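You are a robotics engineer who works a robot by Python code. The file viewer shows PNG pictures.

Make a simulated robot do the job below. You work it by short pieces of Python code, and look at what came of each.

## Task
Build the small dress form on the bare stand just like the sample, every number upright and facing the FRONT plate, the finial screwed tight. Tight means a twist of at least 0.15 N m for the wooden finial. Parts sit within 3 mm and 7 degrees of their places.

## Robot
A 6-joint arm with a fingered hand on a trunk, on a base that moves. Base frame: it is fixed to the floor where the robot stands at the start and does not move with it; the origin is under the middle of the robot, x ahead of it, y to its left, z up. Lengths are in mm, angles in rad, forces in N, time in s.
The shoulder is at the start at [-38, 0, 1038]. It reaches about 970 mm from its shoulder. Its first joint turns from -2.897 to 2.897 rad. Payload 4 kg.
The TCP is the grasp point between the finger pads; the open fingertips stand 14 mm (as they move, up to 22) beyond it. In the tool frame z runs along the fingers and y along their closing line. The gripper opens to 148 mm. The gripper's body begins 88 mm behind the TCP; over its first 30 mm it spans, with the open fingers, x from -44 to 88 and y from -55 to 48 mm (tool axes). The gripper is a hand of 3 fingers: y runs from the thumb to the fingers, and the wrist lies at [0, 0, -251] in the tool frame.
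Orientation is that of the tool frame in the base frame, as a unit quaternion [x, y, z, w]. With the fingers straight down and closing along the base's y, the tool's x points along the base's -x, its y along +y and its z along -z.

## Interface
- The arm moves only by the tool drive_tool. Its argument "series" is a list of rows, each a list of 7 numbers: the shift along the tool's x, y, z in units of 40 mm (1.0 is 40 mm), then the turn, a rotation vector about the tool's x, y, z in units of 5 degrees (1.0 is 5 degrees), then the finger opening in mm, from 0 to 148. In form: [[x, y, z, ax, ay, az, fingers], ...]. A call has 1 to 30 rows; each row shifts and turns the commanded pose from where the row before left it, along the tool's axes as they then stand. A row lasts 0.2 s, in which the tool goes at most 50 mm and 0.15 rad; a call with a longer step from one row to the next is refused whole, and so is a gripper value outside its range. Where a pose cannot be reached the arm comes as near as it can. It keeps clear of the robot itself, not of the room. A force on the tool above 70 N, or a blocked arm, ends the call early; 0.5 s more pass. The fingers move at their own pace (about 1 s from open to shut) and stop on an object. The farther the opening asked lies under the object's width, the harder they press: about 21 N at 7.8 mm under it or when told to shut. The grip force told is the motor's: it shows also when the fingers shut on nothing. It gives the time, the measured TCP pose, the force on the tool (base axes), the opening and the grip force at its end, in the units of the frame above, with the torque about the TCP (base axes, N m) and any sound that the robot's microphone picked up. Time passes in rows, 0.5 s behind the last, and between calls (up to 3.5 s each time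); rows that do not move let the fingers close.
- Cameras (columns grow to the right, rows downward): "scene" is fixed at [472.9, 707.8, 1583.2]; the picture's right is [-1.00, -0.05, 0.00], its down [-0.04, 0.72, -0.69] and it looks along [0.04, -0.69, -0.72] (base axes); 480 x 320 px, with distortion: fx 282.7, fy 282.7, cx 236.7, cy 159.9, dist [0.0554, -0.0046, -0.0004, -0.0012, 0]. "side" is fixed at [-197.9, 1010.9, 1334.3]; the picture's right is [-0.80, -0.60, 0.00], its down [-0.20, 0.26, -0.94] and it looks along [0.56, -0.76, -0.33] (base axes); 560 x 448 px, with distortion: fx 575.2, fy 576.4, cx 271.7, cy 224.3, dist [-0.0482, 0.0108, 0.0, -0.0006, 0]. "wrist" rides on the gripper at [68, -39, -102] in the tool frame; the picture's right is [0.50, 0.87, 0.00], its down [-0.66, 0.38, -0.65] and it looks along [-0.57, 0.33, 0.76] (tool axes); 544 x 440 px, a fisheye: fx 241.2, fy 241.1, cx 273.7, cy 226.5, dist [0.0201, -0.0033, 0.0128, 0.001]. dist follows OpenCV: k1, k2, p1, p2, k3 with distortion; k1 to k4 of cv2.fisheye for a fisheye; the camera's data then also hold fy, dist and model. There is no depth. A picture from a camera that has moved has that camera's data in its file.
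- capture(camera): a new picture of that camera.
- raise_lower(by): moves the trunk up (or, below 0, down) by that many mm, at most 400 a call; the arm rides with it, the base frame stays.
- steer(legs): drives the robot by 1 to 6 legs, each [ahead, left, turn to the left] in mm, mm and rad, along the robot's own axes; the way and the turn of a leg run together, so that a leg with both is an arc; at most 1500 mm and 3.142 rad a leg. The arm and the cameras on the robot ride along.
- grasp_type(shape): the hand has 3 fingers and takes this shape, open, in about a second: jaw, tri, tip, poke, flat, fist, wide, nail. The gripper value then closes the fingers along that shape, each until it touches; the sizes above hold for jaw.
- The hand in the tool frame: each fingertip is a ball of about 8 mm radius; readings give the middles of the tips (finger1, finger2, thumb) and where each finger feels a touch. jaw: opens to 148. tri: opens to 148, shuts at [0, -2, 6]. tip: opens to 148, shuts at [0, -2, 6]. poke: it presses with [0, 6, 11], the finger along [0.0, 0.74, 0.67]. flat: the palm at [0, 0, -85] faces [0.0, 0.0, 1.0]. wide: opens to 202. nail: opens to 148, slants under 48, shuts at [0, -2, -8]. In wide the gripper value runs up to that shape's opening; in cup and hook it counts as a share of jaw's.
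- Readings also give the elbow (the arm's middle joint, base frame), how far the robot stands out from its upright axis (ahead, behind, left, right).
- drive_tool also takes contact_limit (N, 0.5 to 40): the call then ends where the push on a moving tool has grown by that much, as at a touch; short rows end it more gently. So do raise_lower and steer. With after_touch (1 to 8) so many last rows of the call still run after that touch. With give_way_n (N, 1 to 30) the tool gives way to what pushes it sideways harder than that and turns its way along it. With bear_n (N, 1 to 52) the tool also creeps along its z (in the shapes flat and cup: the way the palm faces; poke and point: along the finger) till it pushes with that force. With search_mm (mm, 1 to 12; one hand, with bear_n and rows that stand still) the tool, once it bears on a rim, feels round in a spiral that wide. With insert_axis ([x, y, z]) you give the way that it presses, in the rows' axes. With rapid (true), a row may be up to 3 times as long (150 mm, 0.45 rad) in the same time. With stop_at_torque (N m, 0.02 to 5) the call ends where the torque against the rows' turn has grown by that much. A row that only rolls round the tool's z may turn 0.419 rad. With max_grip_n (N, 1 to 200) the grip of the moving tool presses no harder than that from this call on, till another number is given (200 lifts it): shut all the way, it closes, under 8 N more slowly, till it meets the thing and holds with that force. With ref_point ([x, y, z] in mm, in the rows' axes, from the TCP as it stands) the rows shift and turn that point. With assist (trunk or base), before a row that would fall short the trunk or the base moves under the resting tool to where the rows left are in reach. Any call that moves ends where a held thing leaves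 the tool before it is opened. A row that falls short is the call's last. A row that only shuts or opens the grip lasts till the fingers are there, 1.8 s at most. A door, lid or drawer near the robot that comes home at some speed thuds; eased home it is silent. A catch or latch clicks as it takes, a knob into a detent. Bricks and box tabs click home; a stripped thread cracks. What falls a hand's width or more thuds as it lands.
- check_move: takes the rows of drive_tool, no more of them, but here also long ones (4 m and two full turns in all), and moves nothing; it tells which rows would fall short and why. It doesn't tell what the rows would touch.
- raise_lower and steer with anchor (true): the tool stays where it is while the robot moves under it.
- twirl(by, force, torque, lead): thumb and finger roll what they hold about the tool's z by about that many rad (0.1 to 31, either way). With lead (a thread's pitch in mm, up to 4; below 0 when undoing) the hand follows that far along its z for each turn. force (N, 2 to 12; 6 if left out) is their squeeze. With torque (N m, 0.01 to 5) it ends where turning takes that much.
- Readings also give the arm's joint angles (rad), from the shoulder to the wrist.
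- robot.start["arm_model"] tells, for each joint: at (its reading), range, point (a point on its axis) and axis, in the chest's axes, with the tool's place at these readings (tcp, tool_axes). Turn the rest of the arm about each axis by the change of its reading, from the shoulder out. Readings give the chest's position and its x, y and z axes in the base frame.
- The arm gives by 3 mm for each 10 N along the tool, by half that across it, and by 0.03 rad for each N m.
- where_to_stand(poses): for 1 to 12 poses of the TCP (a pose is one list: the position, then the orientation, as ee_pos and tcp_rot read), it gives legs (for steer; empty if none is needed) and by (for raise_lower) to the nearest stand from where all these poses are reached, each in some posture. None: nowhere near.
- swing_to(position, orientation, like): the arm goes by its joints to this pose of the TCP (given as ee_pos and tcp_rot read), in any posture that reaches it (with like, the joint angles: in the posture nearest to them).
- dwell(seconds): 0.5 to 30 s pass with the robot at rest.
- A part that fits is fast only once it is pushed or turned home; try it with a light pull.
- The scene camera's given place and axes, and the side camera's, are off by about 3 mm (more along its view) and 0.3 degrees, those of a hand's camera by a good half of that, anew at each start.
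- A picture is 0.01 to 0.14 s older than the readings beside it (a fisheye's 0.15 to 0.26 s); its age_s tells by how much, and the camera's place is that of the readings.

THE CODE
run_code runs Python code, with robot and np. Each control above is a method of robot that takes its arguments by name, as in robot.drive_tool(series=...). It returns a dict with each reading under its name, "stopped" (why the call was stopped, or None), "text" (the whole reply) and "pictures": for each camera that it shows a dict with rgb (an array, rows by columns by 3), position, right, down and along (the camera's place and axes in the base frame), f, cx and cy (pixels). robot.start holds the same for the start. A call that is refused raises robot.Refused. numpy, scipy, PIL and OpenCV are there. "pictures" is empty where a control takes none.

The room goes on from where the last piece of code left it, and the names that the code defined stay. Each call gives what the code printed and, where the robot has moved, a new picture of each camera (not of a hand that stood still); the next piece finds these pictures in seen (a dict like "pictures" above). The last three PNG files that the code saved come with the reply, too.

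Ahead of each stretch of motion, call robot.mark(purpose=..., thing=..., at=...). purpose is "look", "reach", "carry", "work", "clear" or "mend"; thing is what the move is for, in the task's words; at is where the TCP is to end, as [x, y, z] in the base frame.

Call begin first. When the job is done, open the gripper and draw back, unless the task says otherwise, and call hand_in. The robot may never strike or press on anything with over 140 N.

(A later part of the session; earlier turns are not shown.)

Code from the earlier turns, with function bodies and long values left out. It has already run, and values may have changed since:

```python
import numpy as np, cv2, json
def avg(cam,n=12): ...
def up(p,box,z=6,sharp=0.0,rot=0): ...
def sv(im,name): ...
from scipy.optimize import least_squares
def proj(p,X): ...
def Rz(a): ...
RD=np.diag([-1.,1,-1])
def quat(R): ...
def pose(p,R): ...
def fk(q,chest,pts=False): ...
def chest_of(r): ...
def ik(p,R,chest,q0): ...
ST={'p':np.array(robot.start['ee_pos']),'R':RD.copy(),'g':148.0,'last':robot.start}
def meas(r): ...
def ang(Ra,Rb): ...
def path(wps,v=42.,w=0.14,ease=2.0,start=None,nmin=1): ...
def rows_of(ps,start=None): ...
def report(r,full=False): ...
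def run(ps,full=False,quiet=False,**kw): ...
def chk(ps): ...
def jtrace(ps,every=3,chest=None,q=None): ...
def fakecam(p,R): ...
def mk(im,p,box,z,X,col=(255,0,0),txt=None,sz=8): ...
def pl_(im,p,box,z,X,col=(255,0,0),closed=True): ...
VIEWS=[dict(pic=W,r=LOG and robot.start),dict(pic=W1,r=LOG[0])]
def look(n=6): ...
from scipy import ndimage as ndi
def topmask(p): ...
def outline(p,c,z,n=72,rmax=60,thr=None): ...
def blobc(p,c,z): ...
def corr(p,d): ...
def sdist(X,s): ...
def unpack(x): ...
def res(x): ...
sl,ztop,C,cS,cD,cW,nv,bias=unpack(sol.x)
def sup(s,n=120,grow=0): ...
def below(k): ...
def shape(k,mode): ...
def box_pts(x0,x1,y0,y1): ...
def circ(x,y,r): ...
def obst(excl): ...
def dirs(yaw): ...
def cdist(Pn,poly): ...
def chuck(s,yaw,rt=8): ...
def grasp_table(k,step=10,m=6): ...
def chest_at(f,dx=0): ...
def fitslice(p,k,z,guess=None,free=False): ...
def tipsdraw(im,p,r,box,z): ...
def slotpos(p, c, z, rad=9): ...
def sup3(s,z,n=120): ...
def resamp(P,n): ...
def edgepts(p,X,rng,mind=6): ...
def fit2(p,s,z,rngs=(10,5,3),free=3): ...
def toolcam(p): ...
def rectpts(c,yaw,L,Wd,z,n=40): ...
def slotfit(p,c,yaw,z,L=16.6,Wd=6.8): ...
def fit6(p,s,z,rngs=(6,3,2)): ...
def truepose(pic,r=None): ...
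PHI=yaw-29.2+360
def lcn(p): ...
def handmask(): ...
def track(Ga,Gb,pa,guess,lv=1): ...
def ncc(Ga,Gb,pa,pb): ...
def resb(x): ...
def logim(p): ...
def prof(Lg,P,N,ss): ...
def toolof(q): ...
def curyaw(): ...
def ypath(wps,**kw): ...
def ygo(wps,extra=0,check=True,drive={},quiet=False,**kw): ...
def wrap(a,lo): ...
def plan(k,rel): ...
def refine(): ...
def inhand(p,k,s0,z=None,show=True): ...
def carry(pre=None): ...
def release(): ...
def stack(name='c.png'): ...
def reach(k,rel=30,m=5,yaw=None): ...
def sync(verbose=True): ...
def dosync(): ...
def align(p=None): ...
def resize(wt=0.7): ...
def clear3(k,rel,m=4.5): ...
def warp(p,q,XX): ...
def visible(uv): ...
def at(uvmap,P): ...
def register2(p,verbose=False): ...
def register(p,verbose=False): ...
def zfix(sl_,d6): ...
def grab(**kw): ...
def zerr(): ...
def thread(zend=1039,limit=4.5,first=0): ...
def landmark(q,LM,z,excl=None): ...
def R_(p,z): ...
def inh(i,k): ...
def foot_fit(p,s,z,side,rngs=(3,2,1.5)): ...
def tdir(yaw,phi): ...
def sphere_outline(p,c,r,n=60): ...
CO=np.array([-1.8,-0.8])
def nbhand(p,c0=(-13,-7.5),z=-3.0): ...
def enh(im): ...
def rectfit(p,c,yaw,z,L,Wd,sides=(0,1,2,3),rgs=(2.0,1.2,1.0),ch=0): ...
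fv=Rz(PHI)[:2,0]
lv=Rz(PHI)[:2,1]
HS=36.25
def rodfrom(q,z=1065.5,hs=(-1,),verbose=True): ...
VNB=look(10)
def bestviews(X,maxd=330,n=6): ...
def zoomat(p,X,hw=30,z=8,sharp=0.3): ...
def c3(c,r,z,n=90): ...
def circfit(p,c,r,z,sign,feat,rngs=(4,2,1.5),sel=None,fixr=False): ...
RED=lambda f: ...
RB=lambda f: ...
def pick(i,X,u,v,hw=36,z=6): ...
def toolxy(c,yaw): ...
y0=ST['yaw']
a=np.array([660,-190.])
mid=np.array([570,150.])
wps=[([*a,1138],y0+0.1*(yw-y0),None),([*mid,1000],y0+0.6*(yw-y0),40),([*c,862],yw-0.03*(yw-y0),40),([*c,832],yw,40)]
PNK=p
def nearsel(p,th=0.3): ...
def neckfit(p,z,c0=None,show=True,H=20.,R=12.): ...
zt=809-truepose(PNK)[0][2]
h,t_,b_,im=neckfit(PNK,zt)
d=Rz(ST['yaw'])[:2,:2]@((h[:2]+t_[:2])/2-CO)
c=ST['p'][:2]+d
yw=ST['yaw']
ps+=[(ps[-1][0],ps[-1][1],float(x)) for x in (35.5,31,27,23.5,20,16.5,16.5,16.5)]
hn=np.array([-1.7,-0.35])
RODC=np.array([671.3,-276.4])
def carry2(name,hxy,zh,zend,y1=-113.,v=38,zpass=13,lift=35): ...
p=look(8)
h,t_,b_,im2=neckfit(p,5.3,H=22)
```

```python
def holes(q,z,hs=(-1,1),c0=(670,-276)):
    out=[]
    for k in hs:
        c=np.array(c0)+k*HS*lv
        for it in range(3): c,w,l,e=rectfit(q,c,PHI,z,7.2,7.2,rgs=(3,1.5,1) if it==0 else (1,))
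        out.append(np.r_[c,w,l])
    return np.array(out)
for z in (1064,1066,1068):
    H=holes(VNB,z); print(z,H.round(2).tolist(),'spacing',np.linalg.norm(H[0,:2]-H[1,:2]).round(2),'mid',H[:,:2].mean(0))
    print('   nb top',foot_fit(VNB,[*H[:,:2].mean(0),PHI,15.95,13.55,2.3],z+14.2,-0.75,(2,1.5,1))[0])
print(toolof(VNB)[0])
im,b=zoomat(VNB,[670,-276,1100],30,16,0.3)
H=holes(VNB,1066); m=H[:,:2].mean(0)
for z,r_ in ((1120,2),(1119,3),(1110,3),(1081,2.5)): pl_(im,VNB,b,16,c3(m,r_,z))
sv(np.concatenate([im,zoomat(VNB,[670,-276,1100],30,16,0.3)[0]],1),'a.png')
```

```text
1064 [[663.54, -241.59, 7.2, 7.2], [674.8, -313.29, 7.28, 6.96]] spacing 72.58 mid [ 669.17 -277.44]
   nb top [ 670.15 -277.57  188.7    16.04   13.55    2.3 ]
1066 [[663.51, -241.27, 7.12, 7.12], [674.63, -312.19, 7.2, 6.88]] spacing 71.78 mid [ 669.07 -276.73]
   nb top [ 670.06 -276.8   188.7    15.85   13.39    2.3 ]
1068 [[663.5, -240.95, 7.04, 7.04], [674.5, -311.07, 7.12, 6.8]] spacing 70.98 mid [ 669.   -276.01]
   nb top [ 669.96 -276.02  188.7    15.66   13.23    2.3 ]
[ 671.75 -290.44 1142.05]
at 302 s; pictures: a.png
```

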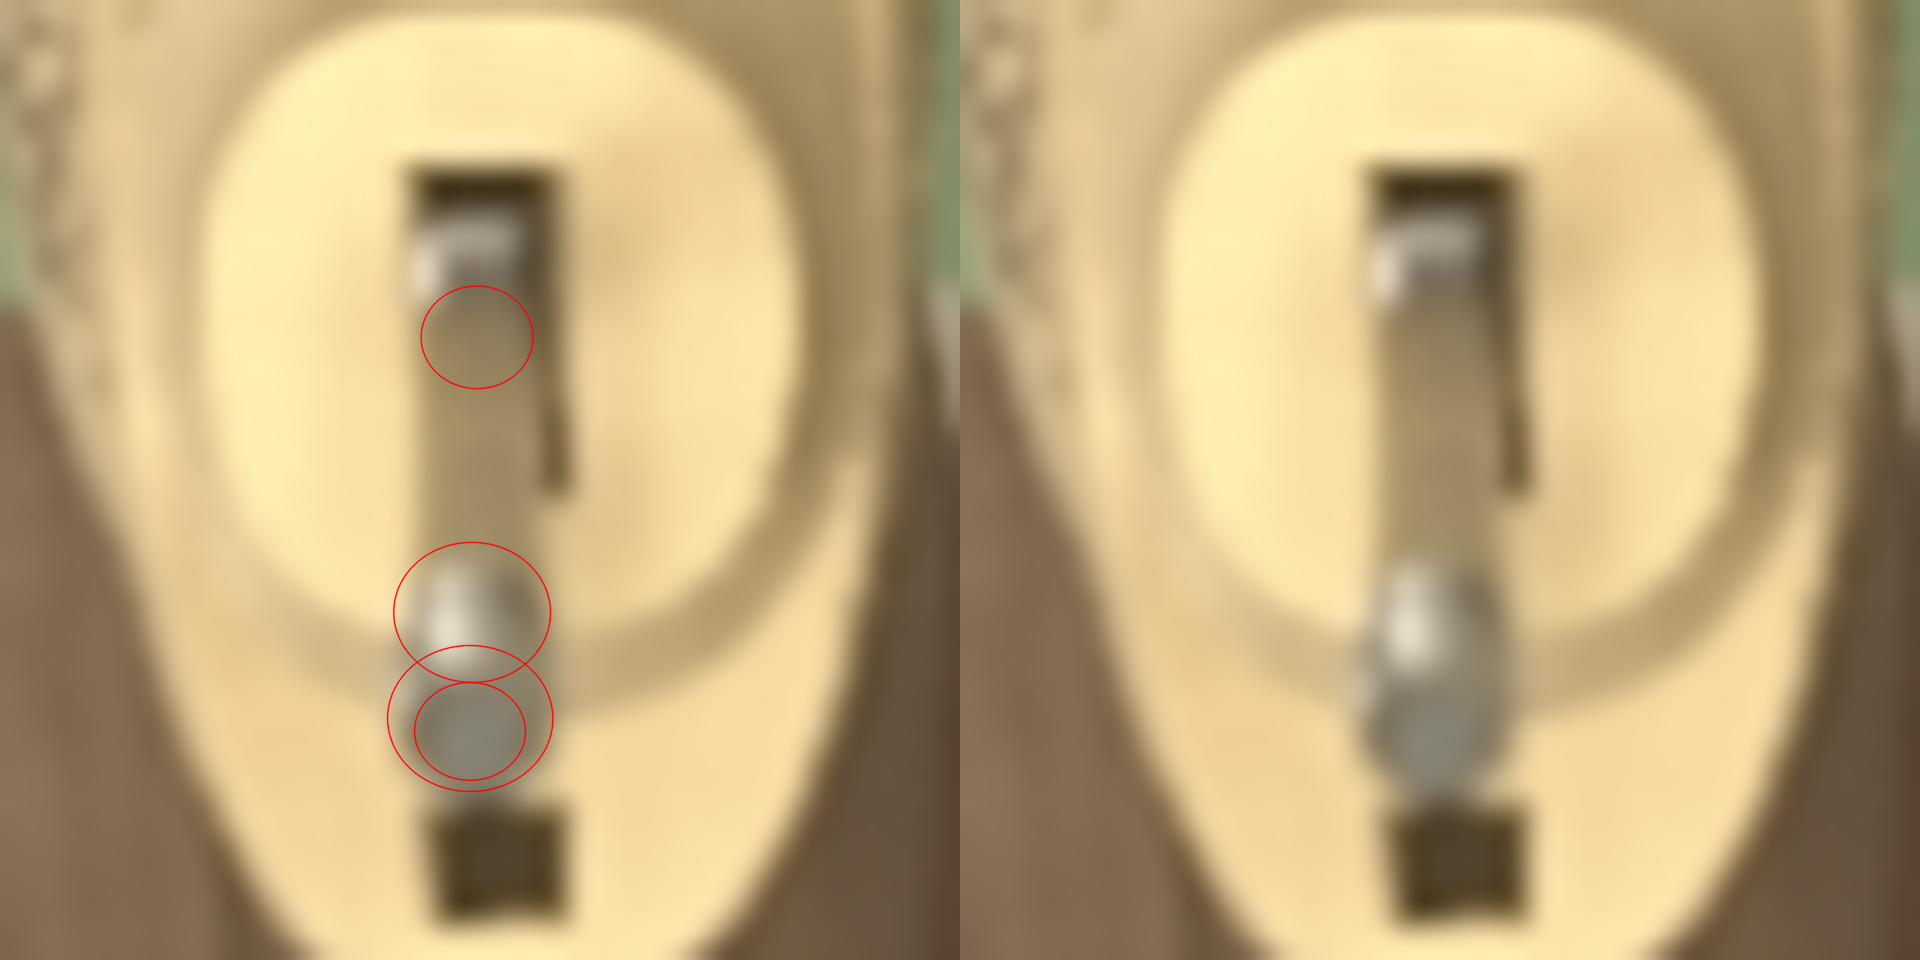

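```python
ZS=1064.3; RODV=np.array([669.3,-277.3])
def patch(x0,x1,y0,y1,z,st=0.35): X,Y=np.meshgrid(np.arange(x0,x1,st),np.arange(y0,y1,st)); return np.c_[X.ravel(),Y.ravel(),np.full(X.size,z)]
def local(P): return (P[:,:2]-RODV)@Rz(PHI)[:2,:2]
PL1=patch(640,700,-290,-222,ZS); l=local(PL1); d227=sdist(PL1,np.array([*(RODV-0.9*fv),PHI,46.9,19.0,2.4]))[0]
A1=PL1[(np.abs(l[:,0])<6)&(np.abs(l[:,1]+HS)<6)]; A2=PL1[(np.abs(d227)<1.2)&(l[:,1]<-24)]
PL2=patch(650,690,-290,-255,ZS+14.2); l=local(PL2); dn=sdist(PL2,np.array([670.15,-277.5,PHI,16.0,13.55,2.3]))[0]
A3=PL2[(np.abs(dn)<1.3)&(l[:,1]<-2)]
tt=np.radians(np.arange(0,360,1.5)); 
def samp(p,X):
    uv=proj(p,X); return ndi.map_coordinates(p['f32'][...,:2].mean(-1),[uv[:,1],uv[:,0]],order=3,prefilter=False)
def nz(v): v=v-v.mean(); return v/np.linalg.norm(v)
def chunks(A,n):
    l=local(A); a=np.arctan2(l[:,0],-l[:,1]); o=np.argsort(a); return np.array_split(A[o],n)
def reg3(q,use=(1,2,3),zs=1.0,verbose=True):
    G=([A1] if 1 in use else [])+(chunks(A2,6) if 2 in use else [])+(chunks(A3,5) if 3 in use else []); ref=[nz(samp(VNB,g)) for g in G]
    def mv(d): u=dict(q); u['position']=q['position']+d; return u
    def f(d): u=mv(d); return np.concatenate([(nz(samp(u,g))-r_)*(2 if i==0 else 1) for i,(g,r_) in enumerate(zip(G,ref))]+[[d[2]*0.02/zs]])
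    best=None
    for dx in (-3,-1.5,0,1.5,3):
        for dy in (-3,-1.5,0,1.5,3):
            c=np.sum(f(np.array([dx,dy,0.]))**2)
            if best is None or c<best[0]: best=(c,[dx,dy,0.])
    so=least_squares(f,best[1],diff_step=None,x_scale=1,jac='3-point'); 
    if verbose: print('  reg3',so.x,'cost',round(so.cost,3))
    return mv(so.x)
q=VIEWS[-1]['pic']
for use in ((1,2,3),(1,2),(1,3)):
    u=reg3(q,use); pc,Rc=toolof(u); sw=pc+Rc@RD@np.array([-1.8,0.1,-16.7]); print(use,'tool',pc,'bottom',sw,'corr',RODV-sw[:2])
print(ST['p'],toolof(q)[0])
```

```text
reg3 [-1.38 -0.39  1.99] cost 0.082
(1, 2, 3) tool [ 669.9  -278.85 1142.52] bottom [ 670.66 -277.15 1125.82] corr [-1.36 -0.15]
  reg3 [-1.39 -0.49  1.55] cost 0.032
(1, 2) tool [ 669.88 -278.95 1142.08] bottom [ 670.64 -277.25 1125.39] corr [-1.34 -0.05]
  reg3 [-1.39 -0.32  2.2 ] cost 0.056
(1, 3) tool [ 669.89 -278.78 1142.72] bottom [ 670.64 -277.08 1126.03] corr [-1.34 -0.22]
[ 671.26 -278.3  1141.25] [ 671.27 -278.46 1140.53]
at 302 s; pictures: none, as the robot has not moved
```

```python
t=ST['p'][:2]+[-1.0,0.0]; z0=ST['p'][2]
r=run([(np.array([t[0],t[1],z]),ST['R'],ST['g']) for z in (z0-1.5,z0-3,z0-4)])
q=look(8); h,t_,b_,im2=neckfit(q,5.3,H=22)
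u=reg3(q,(1,2,3)); pc,Rc=toolof(u); sw=pc+Rc@RD@np.array([*(0.5*(h[:2]+b_[:2])),-16.7]); print('tool',pc,'bottom',sw,'corr',RODV-sw[:2]); sv(im2,'a.png')
```

```text
t 302.7 stop: None | pos [ 671.7 -277.5 1136.9] err [ 1.44  0.8  -0.35] rot err deg [0.23 0.07 0.16]
   F [0.5, 0.0, 1.1] T [0.0, 0.0, -0.01] w 22.1 gf 4.9 tips [[16.5, 8.6, 5.7], [-13.8, 9.2, 5.4], [0.6, -17.1, 4.7]] q [0.653, 0.541, 0.0, 0.867, 0.105, 1.602, -0.241]
    {'touch': [[11.2, 4.2, 4.8], [-8.8, 6.0, 4.7], [0.8, -11.2, 5.6]], "joints allow a turn about the tool's z of": [3.142, -2.618]}
hole [-2.25 -0.04  3.12] 0.0 top [-2.51 -0.48 12.28] 0.19 bottom [-1.84  0.12] 0.06
  reg3 [-1.69 -1.97  1.22] cost 0.064
tool [ 669.41 -279.26 1138.19] bottom [ 670.23 -277.32 1121.49] corr [-0.93  0.02]
at 303 s; pictures: scene, wrist, side, a.png
```

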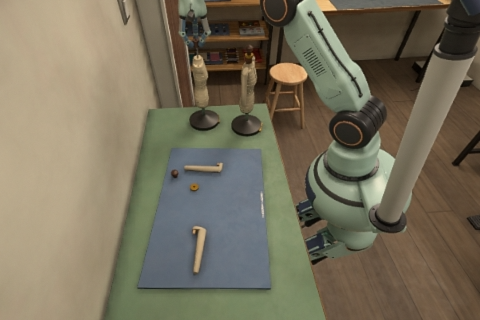

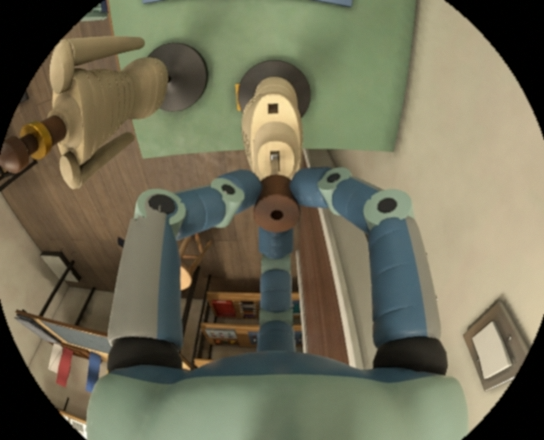

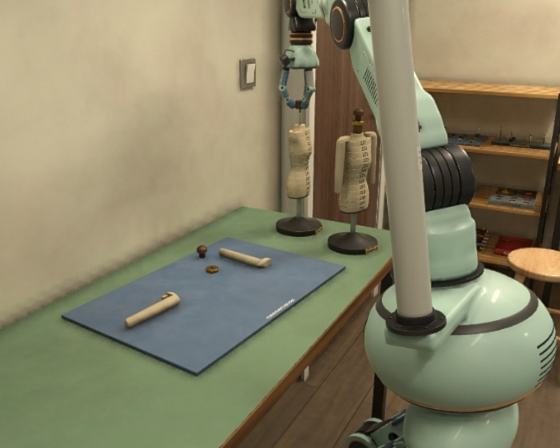

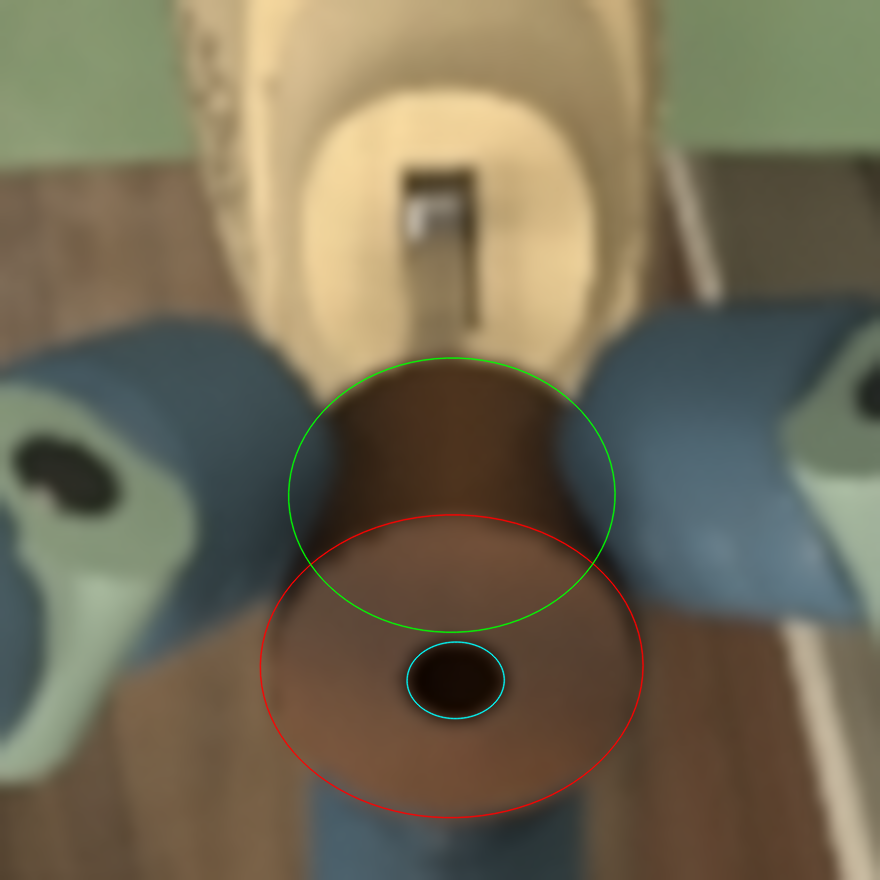

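```python
t=ST['p'][:2]+[-0.8,0.0]; z0=ST['p'][2]
zs=[z0-0.5,z0-2,z0-4,z0-6.5,z0-9.5]+list(np.linspace(z0-9.5,1100,7)[1:])+[1097,1095,1093.5]
r=run([(np.array([t[0],t[1],z]),ST['R'],ST['g']) for z in zs],contact_limit=4); dosync()
q=look(4); sv(up(q,(190,70,370,280),5),'a.png')
```

```text
t 305.8 stop: None | pos [ 669.  -277.2 1095.7] err [-0.46  1.1   2.2 ] rot err deg [0.17 0.17 0.16]
   F [1.3, -0.6, 2.4] T [-0.05, -0.04, 0.02] w 21.5 gf 4.8 tips [[15.4, 8.8, 4.3], [-15.3, 9.6, 5.3], [0.6, -17.1, 4.7]] q [0.648, 0.524, 0.0, 1.021, 0.105, 1.466, -0.25]
    {'touch': [[11.3, 6.2, 4.9], [-8.1, 6.9, 4.7], [0.9, -11.3, 5.1]], "joints allow a turn about the tool's z of": [3.142, -2.618]}
sync 14 [ 0.04 -0.06 -0.2 ] [0.02 0.02 0.04] rms 0.27
at 306 s; pictures: scene, wrist, side, a.png
```

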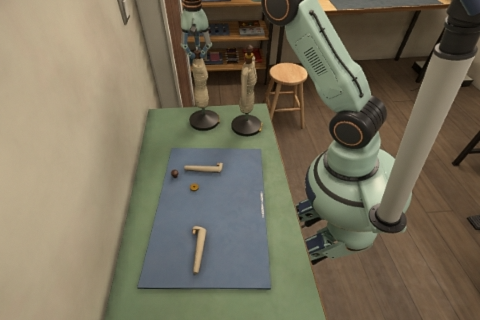

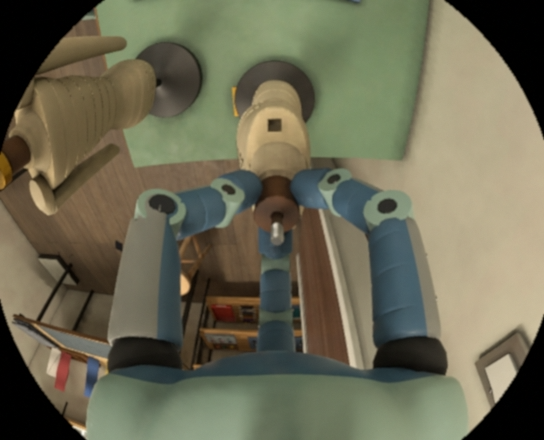

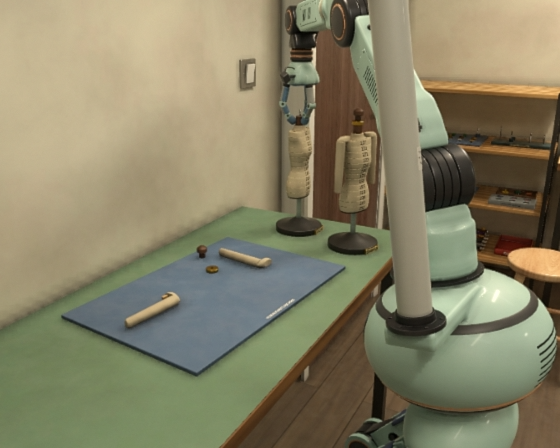

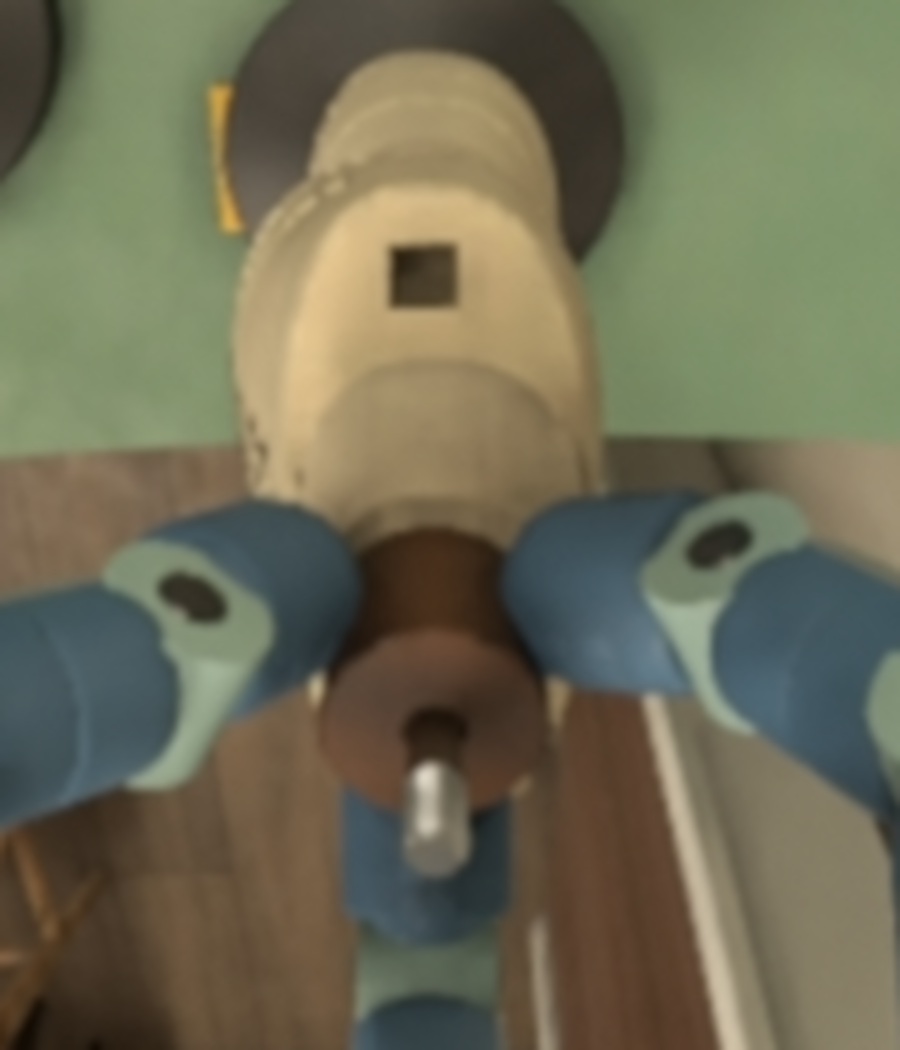

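```python
def letgo(name,g,z=1142):
    t=ST['p'][:2].copy(); robot.mark(purpose='clear',thing=name,at=[t[0],t[1],z])
    ps=[(ST['p'],ST['R'],g)]; ps+=path([([t[0],t[1],z],None,g)],v=36,start=ps[-1]); return run(ps)
ST['yaw']=curyaw(); letgo('neck',38.); VNK=look(8)
yw=-95.; c=toolxy([653.2,104.6],yw); y0=ST['yaw']; a=np.array([665,-190.]); mid=0.45*a+0.55*c
robot.mark(purpose='reach',thing='collar',at=[c[0],c[1],801.5])
r=ygo([([*a,1133],y0+0.15*(yw-y0),None),([*mid,985],y0+0.6*(yw-y0),44),([*c,850],yw,44),([*c,822],yw,44)],extra=1,w=8.4); dosync()
p=look(6); PCO=p; T=toolcam(p); zt=796.3-truepose(p)[0][2]
h=circfit(T,CO,3.2,zt,1,RED,(6,2,1.5)); t_=circfit(T,h[0],15,zt,-1,RB,(3,1.5)); print(zt,h[:2],t_[:2])
im=up(p,(220,110,330,220),8); pl_(im,T,(220,110),8,c3(h[0],h[0][2],zt)); pl_(im,T,(220,110),8,c3(t_[0],t_[0][2],zt)); pl_(im,T,(220,110),8,c3(t_[0],t_[0][2],zt-7),(0,255,0))
sv(np.concatenate([im,up(VNK,(220,90,330,200),8)],1),'a.png')
```

```text
t 307.7 stop: None | pos [ 668.8 -277.6 1144. ] err [-0.7   0.76  2.  ] rot err deg [0.06 0.09 0.13]
   F [-0.6, -0.6, -0.4] T [0.01, 0.0, -0.03] w 38.9 gf 0.0 tips [[23.1, 14.2, 6.4], [-23.0, 13.8, 5.9], [0.4, -26.7, 6.3]] q [0.653, 0.538, 0.0, 0.855, 0.105, 1.614, -0.241]
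    {"joints allow a turn about the tool's z of": [3.142, -2.618]}
t 311.2 stop: None | pos [654.3 100.2 822. ] err [ 0.46 -2.54  0.  ] rot err deg [-0.15  0.17  0.06]
   F [0.2, 0.6, 0.5] T [0.01, -0.02, 0.0] w 44.6 gf 0.1 tips [[25.5, 16.0, 5.5], [-25.8, 15.4, 5.7], [0.1, -29.1, 5.2]] q [-0.084, 0.522, 0.0, 1.859, -0.03, 0.597, 0.199]
    {"joints allow a turn about the tool's z of": [2.793, -3.142]}
sync 14 [ 0.08 -0.06 -0.02] [0.04 0.   0.  ] rms 0.27
-25.335635793227766 (array([-6.39, -1.16,  3.05]), 0.0) (array([-6.86, -1.37, 14.89]), 0.08)
at 311 s; pictures: scene, wrist, side, a.png
```

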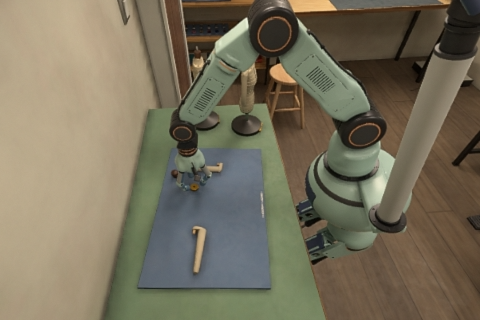

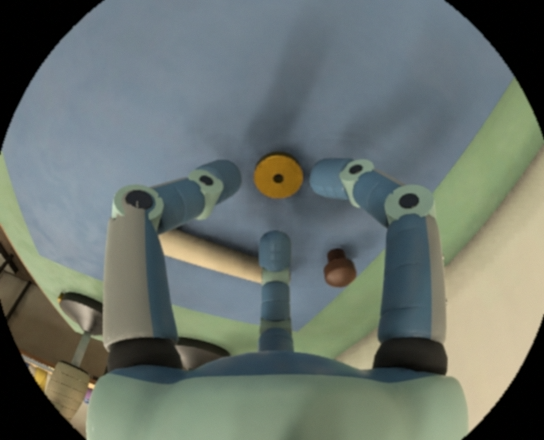

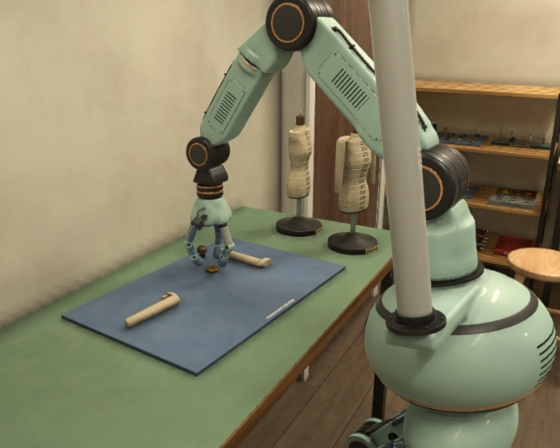

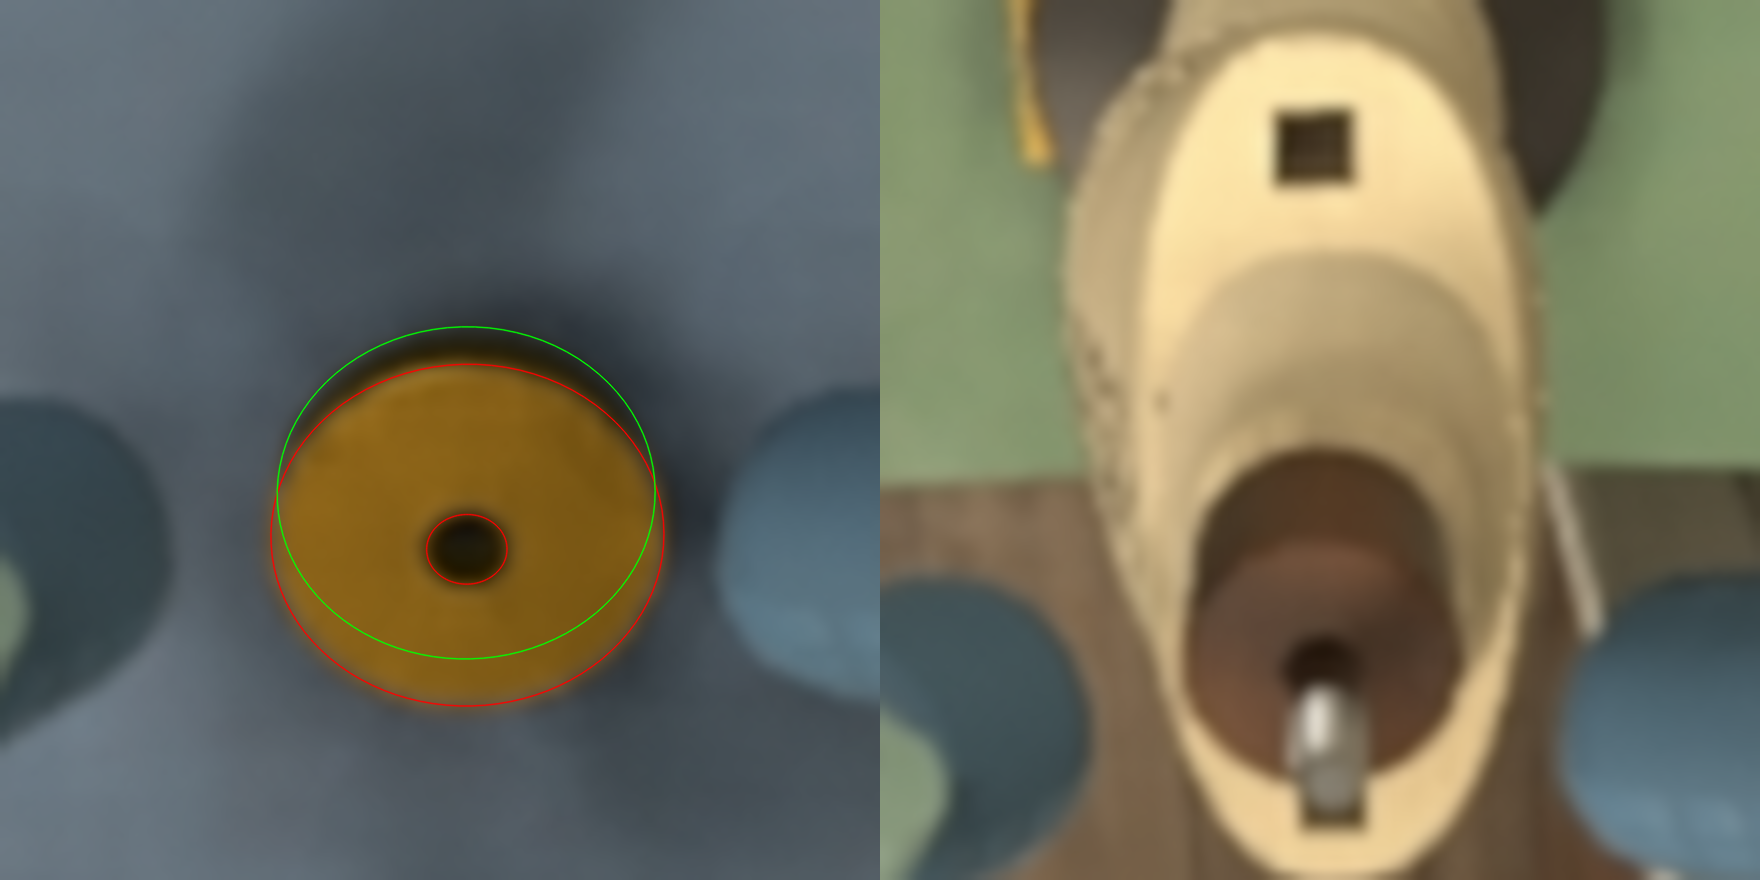

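```python
c=ST['p'][:2]+[-0.4,3.6]; yw=ST['yaw']; c0=ST['p'][:2].copy()
ps=[(np.r_[c0+(c-c0)*f,z],ST['R'],44.) for f,z in ((.5,818),(.9,813),(1,808.5),(1,805),(1,803),(1,801.8),(1,800.8),(1,799.8))]
r=run(ps,contact_limit=2); dosync()
p=look(4); T=toolcam(p); zt=795.3-truepose(p)[0][2]
h=circfit(T,CO,3.2,zt,1,RED,(6,2,1.5)); t_=circfit(T,h[0],15,zt,-1,RB,(3,1.5)); print(zt,h[:2],t_[:2],ST['p']); sv(up(p,(200,120,350,270),6),'a.png')
```

```text
t 313.0 stop: stopped in row 7: the force on the tool changed by as much as was asked; the commanded pose now lies on the row's line, as far along as the tool got | pos [654.6 105.9 804.3] err [ 1.08 -0.37  4.5 ] rot err deg [-0.12  0.08  0.05]
   F [0.3, 0.5, 2.4] T [0.05, -0.04, -0.01] w 44.3 gf 0.0 tips [[25.5, 16.0, 5.5], [-25.8, 15.4, 5.7], [0.1, -29.1, 5.2]] q [-0.093, 0.559, 0.0, 1.861, -0.033, 0.559, 0.209]
    {'touch': [[25.1, 14.9, 14.9], None, None], "joints allow a turn about the tool's z of": [2.793, -3.142], 'stopped in row 7': "the force on the tool changed by as much as was asked; the commanded pose now lies on the row's line, as far along as the tool got"}
sync 14 [-1.08  0.49 -0.76] [ 0.02 -0.08 -0.08] rms 0.28
-8.93805564663137 (array([-0.26,  0.54,  3.17]), 0.06) (array([-0.71,  0.35, 15.22]), 0.08) [653.52 106.39 803.54]
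at 313 s; pictures: scene, wrist, side, a.png
```

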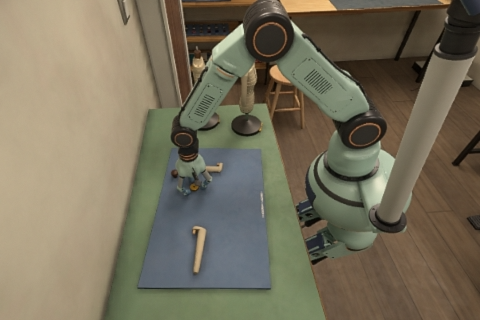

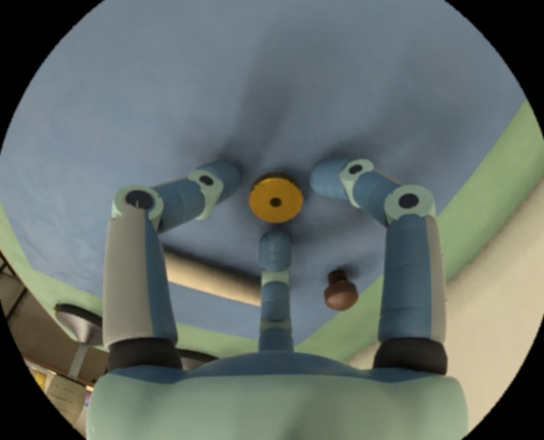

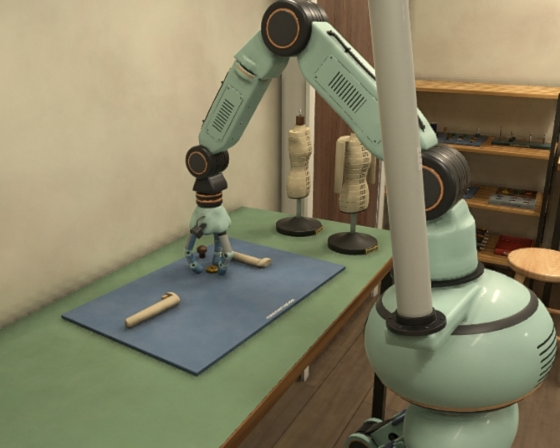

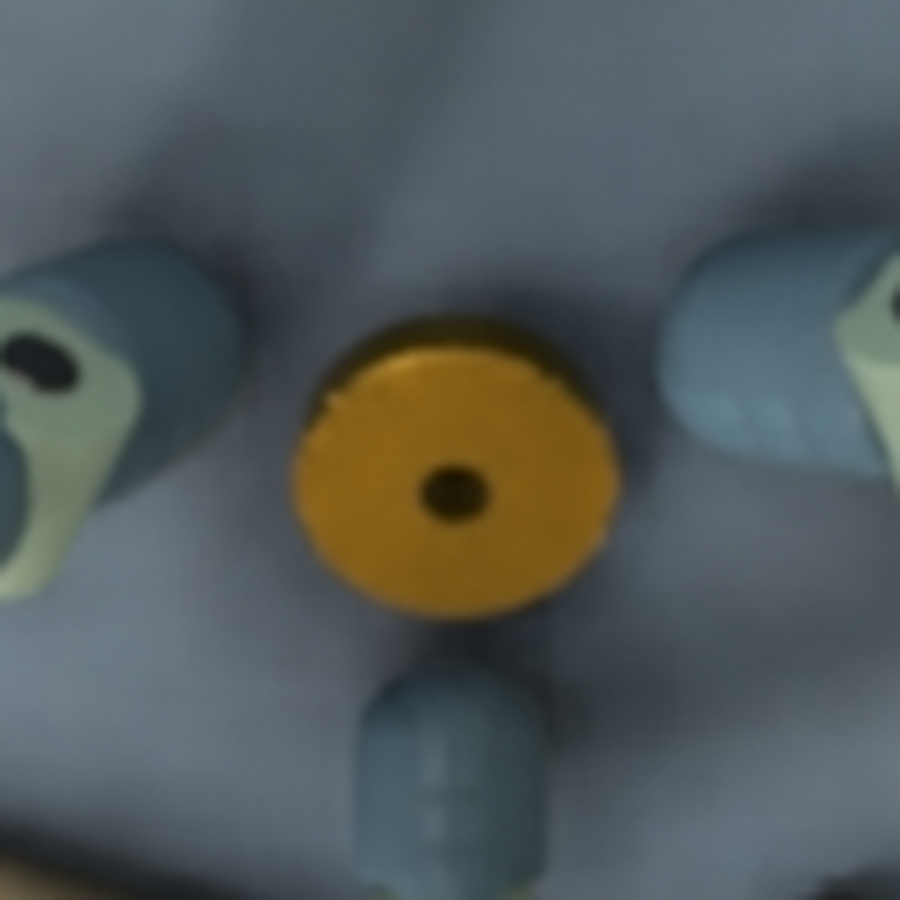

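```python
p0=ST['p'].copy(); d=np.r_[Rz(ST['yaw'])[:2,:2]@np.array([0.7,0.4]),0]
ps=[(p0+d*min(1,(i+1)/3)-[0,0,dz],ST['R'],float(g)) for i,(g,dz) in enumerate(((40,.1),(36,.4),(32.5,.7),(29,.9),(25.5,1),(22,1),(22,1),(22,1)))]
r=run(ps,max_grip_n=5)
p=look(6); PCOg=p; T=toolcam(p); zt=795.3-truepose(p)[0][2]
h=circfit(T,CO,3.2,zt,1,RED,(6,2,1.5)); t_=circfit(T,h[0],15,zt,-1,RB,(3,1.5)); print(zt,h[:2],t_[:2],ST['p']); sv(up(p,(200,120,350,270),6),'a.png')
```

```text
t 315.2 stop: None | pos [654.8 105.8 804.3] err [0.94 0.14 1.76] rot err deg [-0.1   0.16  0.08]
   F [-0.1, 1.4, 0.0] T [0.0, -0.03, 0.02] w 30.5 gf 3.9 tips [[16.4, 9.0, 5.6], [-17.2, 10.1, 5.2], [0.0, -22.7, 4.9]] q [-0.094, 0.559, 0.0, 1.859, -0.035, 0.56, 0.211]
    {'mean force': [-0.01, 0.26, 0.86], 'touch': [[10.8, 8.9, 7.4], [-13.4, 7.0, 7.0], [-1.9, -15.9, 6.4]], "joints allow a turn about the tool's z of": [2.793, -3.142]}
-8.956501962429684 (array([ 1.4 , -0.92,  3.14]), 0.05) (array([ 0.86, -1.04, 15.23]), 0.07) [653.86 105.66 802.54]
at 315 s; pictures: scene, wrist, side, a.png
```

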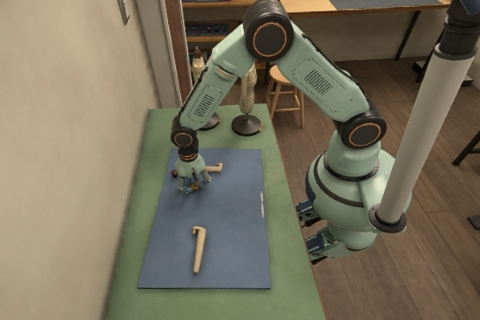

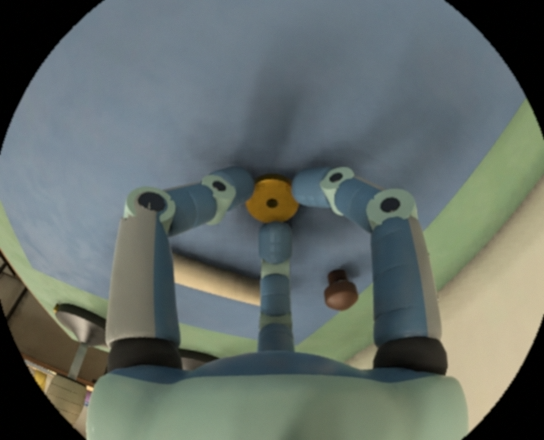

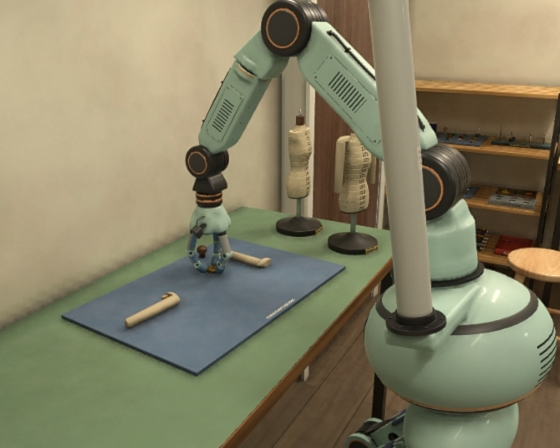

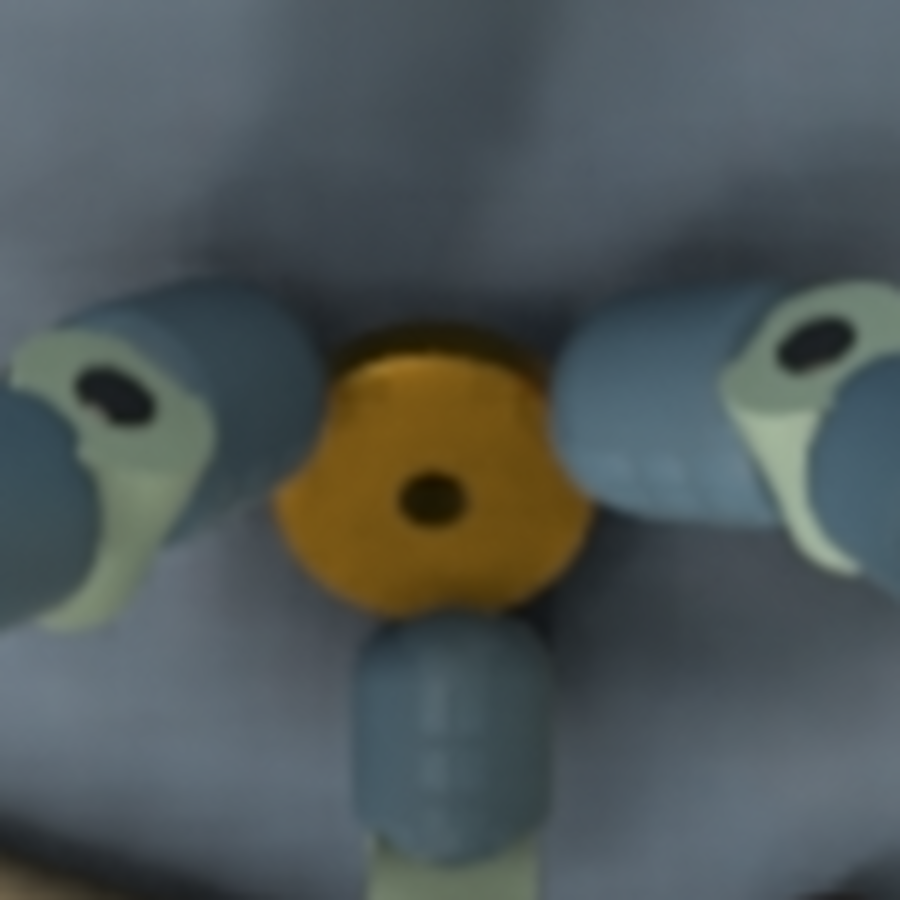

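```python
hn=np.array([-0.3,-1.7]); t=RODC-Rz(-113)[:2,:2]@hn
robot.mark(purpose='carry',thing='collar',at=[t[0],t[1],1114])
p0=ST['p'].copy()
r=run([(p0+[0,0,dz],ST['R'],ST['g']) for dz in (3,9,17,24,28)])
p=look(6); sv(np.concatenate([up(PCOg,(200,120,350,270),6),up(p,(200,120,350,270),6)],1),'a.png')
```

```text
t 316.4 stop: stopped in row 4: the held thing left the tool; the commanded pose is now the measured one | pos [653.5 106.7 815. ] err [ -0.36   1.04 -15.54] rot err deg [-0.1   0.16  0.08]
   F [-0.7, -0.4, 0.1] T [-0.01, 0.02, -0.05] w 24.2 gf 4.3 tips [[11.4, 7.1, 3.4], [-14.7, 8.1, 3.3], [-0.2, -18.5, 5.3]] q [-0.094, 0.538, 0.0, 1.859, -0.033, 0.581, 0.211]
    {"joints allow a turn about the tool's z of": [2.793, -3.142], 'stopped in row 4': 'the held thing left the tool; the commanded pose is now the measured one'}
at 316 s; pictures: scene, wrist, side, a.png
```

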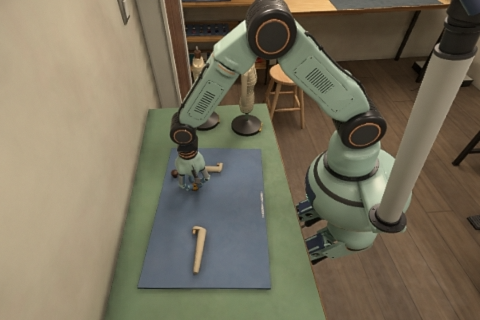

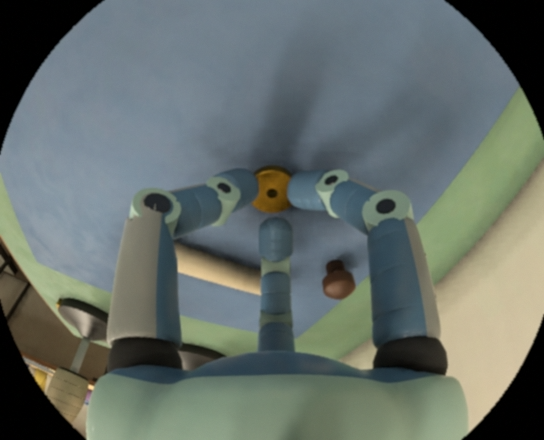

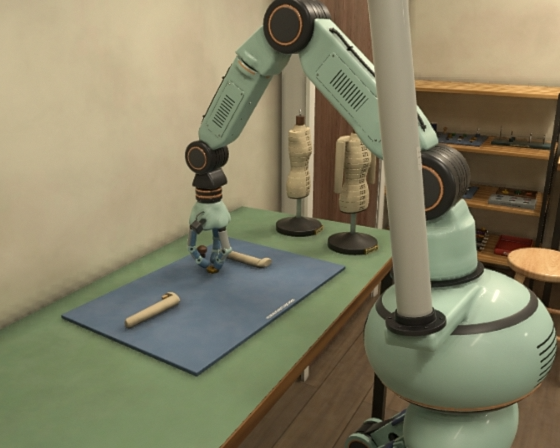

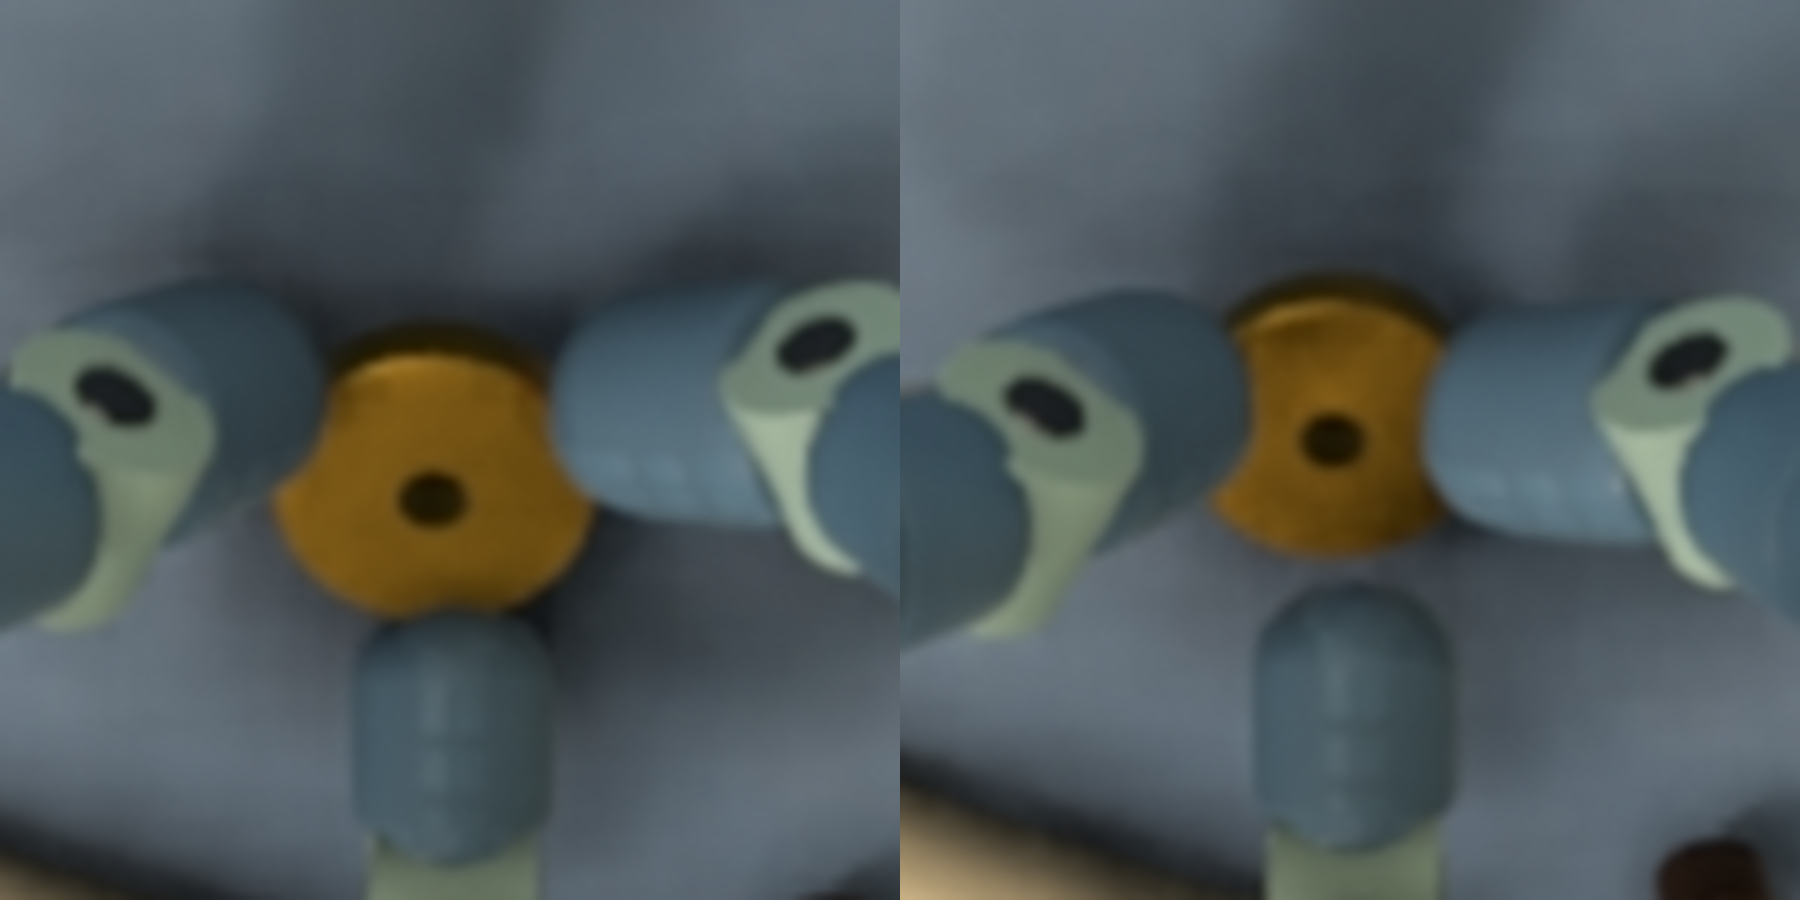

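```python
dosync(); ST['yaw']=curyaw(); p0=ST['p'].copy()
robot.mark(purpose='mend',thing='collar',at=[p0[0],p0[1],804])
r=run([(np.r_[p0[:2],z],ST['R'],g) for z,g in ((824,30.),(835,40.),(840,50.))])
r=robot.grasp_type(shape='nail'); ST['last']=r; ST['g']=148.; report(r)
r=run([(np.r_[p0[:2],z],ST['R'],g) for z,g in ((840,120.),(838,90.),(834,65.),(829,48.),(824,42.),(822,42.))])
p=look(6); sv(up(p,(150,100,400,330),5),'a.png')
Dq=corr(avg('side',10),cD); Sq=corr(avg('scene',10),cS)
sv(np.concatenate([zoomat(Dq,[654,106,830],28,16,0.4)[0],zoomat(Sq,[654,106,830],28,16,0.4)[0]],1),'b.png')
```

```text
sync 14 [ 0.36 -0.94 -0.71] [-0.02  0.03 -0.08] rms 0.28
t 317.5 stop: None | pos [655.8 107.  840.7] err [1.94 1.24 0.7 ] rot err deg [ 0.02 -0.03  0.08]
   F [0.7, 0.1, -0.2] T [0.04, 0.01, 0.02] w 49.3 gf 0.1 tips [[27.3, 16.2, 6.0], [-27.9, 16.0, 6.5], [-0.8, -33.4, 6.2]] q [-0.096, 0.485, 0.0, 1.857, -0.031, 0.634, 0.209]
    {"joints allow a turn about the tool's z of": [2.793, -3.142]}
t 318.4 stop: None | pos [655.7 106.5 840.5] err [1.84 0.74 0.5 ] rot err deg [ 0.02 -0.03  0.08]
   F [-0.6, 0.0, 0.1] T [0.0, 0.01, 0.0] w 138.5 gf 0.1 tips [[70.0, 40.3, 6.1], [-69.6, 39.8, 5.7], [0.1, -80.6, 6.3]] q [-0.096, 0.485, 0.0, 1.859, -0.031, 0.634, 0.209]
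t 321.1 stop: None | pos [653.6 105.8 821.6] err [-0.26  0.04 -0.4 ] rot err deg [ 0.02 -0.03  0.08]
   F [0.7, 0.1, -0.7] T [0.02, -0.03, -0.01] w 51.0 gf 0.1 tips [[25.5, 14.9, -7.9], [-26.0, 15.3, -8.1], [-0.1, -31.1, -5.2]] q [-0.094, 0.522, 0.0, 1.859, -0.033, 0.597, 0.209]
    {"joints allow a turn about the tool's z of": [2.793, -3.142]}
at 321 s; pictures: scene, wrist, side, a.png, b.png
```

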